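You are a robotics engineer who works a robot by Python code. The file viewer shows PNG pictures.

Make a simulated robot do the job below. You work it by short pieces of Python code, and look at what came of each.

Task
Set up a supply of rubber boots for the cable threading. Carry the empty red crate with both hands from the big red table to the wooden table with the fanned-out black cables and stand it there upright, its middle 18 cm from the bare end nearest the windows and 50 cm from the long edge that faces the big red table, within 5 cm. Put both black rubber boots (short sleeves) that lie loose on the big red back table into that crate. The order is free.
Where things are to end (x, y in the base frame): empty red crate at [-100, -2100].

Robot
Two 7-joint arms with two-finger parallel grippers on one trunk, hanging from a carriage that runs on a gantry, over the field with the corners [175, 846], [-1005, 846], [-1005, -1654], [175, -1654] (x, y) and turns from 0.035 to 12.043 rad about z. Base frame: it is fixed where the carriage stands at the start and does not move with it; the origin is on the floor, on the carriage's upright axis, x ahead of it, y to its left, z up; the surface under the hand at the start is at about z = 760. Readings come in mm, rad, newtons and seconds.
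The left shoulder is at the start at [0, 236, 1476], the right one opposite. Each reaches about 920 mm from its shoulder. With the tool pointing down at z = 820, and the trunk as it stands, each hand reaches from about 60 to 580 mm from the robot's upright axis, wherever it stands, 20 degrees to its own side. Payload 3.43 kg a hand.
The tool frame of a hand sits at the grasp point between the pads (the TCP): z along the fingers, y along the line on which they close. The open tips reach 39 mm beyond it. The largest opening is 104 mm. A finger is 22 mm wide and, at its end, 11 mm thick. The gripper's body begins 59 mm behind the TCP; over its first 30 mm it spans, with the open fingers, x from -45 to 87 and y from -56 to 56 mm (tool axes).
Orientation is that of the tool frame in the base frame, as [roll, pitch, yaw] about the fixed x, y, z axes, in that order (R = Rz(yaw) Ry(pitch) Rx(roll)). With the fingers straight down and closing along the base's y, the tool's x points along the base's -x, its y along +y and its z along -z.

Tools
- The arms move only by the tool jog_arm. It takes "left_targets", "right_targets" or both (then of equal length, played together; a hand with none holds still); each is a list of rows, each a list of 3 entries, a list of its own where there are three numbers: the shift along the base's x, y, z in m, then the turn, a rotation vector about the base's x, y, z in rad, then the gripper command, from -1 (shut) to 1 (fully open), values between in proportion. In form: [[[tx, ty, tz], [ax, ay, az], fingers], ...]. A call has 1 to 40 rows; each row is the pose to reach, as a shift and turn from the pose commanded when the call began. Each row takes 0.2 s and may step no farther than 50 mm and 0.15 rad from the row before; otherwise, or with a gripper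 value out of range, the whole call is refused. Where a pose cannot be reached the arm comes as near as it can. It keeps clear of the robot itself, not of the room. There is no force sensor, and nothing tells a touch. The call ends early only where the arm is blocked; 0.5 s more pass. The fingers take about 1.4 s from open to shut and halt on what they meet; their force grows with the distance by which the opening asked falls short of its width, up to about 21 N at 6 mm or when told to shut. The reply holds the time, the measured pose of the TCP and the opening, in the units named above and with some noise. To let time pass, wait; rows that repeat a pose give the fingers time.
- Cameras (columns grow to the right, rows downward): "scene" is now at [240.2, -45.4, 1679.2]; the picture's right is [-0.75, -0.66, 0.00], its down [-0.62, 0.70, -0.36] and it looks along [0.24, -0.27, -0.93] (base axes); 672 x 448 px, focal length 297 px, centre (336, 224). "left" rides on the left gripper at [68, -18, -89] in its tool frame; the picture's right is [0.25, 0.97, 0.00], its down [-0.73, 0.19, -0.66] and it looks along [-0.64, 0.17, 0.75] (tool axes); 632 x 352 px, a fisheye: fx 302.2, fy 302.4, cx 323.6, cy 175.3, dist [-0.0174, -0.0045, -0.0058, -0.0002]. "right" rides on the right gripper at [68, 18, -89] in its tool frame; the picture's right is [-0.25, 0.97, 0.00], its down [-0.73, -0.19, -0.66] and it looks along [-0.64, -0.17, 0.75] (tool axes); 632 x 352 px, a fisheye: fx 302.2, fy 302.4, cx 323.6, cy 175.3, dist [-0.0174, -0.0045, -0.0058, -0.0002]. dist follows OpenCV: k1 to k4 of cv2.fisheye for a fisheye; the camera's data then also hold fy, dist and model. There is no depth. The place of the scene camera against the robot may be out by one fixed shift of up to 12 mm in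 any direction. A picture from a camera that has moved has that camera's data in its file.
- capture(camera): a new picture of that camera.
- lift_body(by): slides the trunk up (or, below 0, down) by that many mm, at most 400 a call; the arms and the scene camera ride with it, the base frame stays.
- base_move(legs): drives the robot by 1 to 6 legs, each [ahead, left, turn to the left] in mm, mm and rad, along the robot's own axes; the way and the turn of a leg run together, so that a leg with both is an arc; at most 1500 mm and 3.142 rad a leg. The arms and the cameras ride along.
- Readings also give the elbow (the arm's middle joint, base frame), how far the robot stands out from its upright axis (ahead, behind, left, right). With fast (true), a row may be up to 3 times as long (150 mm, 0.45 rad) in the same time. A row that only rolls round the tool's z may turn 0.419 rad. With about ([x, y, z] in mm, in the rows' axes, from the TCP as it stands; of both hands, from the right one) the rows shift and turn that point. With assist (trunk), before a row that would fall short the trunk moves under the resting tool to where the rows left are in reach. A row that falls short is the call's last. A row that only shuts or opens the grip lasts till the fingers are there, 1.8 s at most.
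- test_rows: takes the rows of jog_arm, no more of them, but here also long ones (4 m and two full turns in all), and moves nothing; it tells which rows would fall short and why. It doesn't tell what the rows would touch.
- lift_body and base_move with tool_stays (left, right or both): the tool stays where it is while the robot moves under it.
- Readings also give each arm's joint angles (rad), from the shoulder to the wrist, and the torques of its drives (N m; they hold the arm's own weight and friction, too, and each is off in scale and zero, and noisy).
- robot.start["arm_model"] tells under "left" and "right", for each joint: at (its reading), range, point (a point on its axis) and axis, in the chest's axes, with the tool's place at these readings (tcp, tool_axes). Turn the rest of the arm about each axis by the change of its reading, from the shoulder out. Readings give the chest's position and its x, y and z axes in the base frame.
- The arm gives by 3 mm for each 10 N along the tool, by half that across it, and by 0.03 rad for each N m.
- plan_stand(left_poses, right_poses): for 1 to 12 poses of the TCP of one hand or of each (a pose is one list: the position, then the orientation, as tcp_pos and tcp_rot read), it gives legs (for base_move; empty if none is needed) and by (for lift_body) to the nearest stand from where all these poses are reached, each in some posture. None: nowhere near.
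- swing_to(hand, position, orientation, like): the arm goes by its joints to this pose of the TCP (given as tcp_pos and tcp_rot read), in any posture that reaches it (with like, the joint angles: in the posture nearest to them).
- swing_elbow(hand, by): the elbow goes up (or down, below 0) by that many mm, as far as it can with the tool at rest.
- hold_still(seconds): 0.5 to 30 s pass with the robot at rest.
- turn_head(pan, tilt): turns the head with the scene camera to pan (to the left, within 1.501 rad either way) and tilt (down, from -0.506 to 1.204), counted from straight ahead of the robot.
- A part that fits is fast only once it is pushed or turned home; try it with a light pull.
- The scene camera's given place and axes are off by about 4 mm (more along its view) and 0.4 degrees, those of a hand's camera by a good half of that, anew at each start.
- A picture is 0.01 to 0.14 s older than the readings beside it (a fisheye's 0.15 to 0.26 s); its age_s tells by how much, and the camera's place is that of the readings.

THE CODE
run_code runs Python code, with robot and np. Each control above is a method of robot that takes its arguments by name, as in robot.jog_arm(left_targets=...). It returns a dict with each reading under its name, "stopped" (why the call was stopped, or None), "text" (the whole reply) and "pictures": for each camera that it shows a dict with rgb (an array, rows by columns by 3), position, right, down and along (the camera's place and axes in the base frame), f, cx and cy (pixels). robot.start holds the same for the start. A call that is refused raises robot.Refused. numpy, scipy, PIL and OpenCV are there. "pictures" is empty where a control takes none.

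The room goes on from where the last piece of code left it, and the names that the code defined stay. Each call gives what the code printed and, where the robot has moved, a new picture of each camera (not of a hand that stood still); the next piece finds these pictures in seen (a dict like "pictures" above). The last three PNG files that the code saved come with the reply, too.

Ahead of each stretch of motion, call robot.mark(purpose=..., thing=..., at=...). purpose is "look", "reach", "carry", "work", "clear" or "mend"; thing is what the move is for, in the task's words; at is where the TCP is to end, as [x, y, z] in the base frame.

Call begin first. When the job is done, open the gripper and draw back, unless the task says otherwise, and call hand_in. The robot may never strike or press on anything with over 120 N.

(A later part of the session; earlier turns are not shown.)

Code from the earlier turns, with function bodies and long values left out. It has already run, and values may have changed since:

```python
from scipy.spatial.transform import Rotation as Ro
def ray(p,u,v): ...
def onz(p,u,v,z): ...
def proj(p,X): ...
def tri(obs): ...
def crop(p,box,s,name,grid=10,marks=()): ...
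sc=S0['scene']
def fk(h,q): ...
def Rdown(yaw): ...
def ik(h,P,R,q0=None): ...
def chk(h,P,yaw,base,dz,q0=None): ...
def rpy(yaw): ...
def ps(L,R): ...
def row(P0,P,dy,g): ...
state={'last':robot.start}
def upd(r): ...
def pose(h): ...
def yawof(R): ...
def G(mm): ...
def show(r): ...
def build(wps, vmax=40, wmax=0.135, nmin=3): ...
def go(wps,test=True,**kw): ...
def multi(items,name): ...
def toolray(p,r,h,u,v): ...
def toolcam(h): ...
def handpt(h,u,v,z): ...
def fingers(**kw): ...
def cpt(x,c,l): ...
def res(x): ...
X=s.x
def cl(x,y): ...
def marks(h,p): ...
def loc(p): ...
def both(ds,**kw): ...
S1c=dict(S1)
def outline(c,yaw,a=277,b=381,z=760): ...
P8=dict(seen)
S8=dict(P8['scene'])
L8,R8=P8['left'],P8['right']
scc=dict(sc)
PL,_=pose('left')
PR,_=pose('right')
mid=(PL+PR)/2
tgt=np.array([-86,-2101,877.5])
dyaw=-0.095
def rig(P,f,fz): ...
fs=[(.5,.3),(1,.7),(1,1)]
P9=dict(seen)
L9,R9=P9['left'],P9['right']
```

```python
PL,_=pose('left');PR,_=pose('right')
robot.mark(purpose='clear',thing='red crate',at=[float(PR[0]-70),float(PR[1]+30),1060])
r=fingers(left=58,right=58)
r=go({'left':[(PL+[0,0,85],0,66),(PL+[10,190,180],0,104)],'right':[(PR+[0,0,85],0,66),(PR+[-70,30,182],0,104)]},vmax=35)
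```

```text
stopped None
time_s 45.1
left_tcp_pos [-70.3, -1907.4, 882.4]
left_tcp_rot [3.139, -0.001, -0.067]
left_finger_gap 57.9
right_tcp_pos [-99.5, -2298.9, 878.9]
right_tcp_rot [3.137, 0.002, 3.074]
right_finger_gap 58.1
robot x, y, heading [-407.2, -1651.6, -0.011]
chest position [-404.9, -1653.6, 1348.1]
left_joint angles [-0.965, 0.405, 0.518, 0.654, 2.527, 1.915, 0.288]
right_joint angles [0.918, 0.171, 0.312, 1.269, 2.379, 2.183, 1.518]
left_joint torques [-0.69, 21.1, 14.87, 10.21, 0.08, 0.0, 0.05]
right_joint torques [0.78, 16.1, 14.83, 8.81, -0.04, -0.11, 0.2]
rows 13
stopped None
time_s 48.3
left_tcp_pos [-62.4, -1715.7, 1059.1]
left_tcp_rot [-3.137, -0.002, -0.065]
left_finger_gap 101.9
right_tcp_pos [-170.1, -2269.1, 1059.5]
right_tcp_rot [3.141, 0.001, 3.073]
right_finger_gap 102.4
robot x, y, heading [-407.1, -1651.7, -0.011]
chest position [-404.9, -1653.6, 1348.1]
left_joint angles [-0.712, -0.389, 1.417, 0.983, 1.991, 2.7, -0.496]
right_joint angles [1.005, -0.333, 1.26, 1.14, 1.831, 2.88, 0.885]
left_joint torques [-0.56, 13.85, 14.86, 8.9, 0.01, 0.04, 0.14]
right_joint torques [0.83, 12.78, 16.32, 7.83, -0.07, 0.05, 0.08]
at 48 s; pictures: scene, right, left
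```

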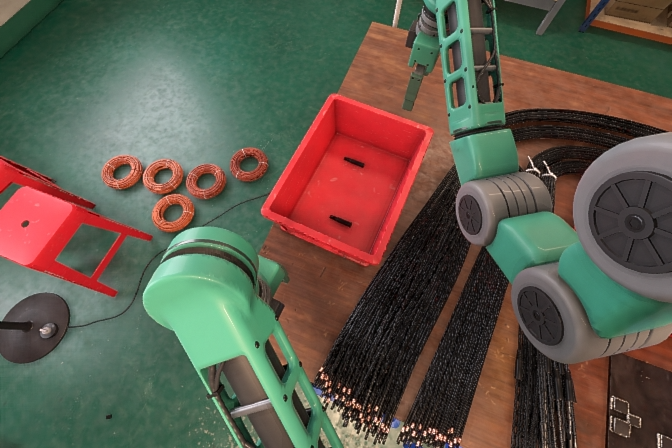

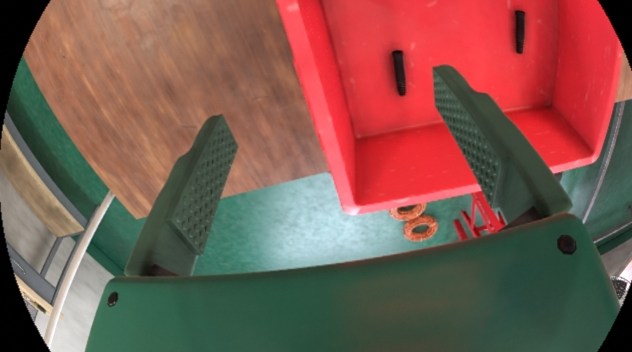

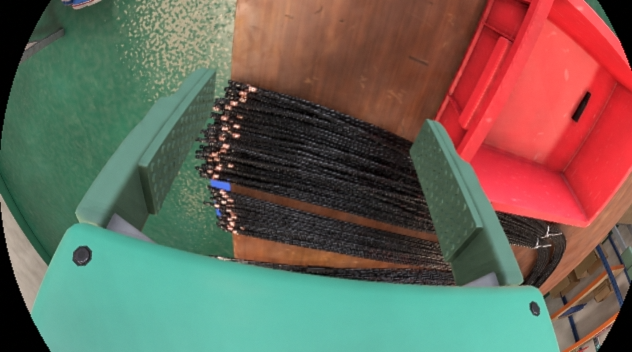

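```python
PA=dict(seen); SA=dict(PA['scene']); SA['position']=SA['position']+X[9:12]
crop(SA,(245,80,455,285),5,'c1.png',marks=[proj(SA,p) for p in outline((-86,-2101),-.068,269,372,895)[:4]+outline((-86,-2101),-.068,269,372,895)[-4:]])
pts=[onz(SA,*uv,895) for uv in [(335,98.5),(426.5,128.5),(373,255.5),(269,210)]]
for p in pts: print(p)
c=np.mean(pts,axis=0); print('middle',c,'from end',81-c[0],'from long edge',-1601-c[1])
print(handpt('right',356,206,895),handpt('right',592,157,895))
```

```text
[   33.377 -2298.125   895.   ]
[ -232.729 -2288.337   895.   ]
[ -207.689 -1903.875   895.   ]
[   59.871 -1922.673   895.   ]
middle [  -86.793 -2103.253   895.   ] from end 167.79252379314715 from long edge 502.25265773293813
[   34.98  -2297.405   895.   ] [   67.848 -1927.29    895.   ]
at 48 s; pictures: c1.png
```

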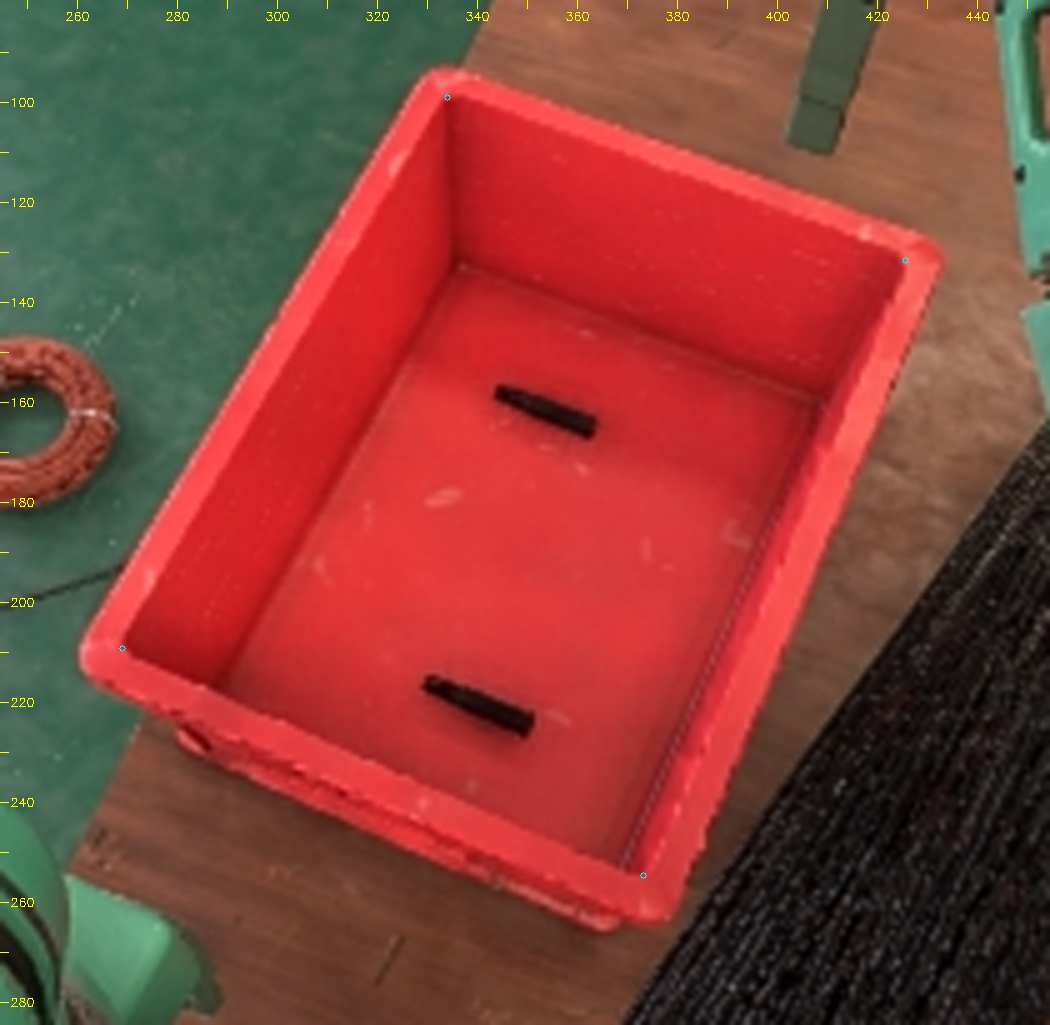

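Request:
hand_in()

```text
Handed in.
```

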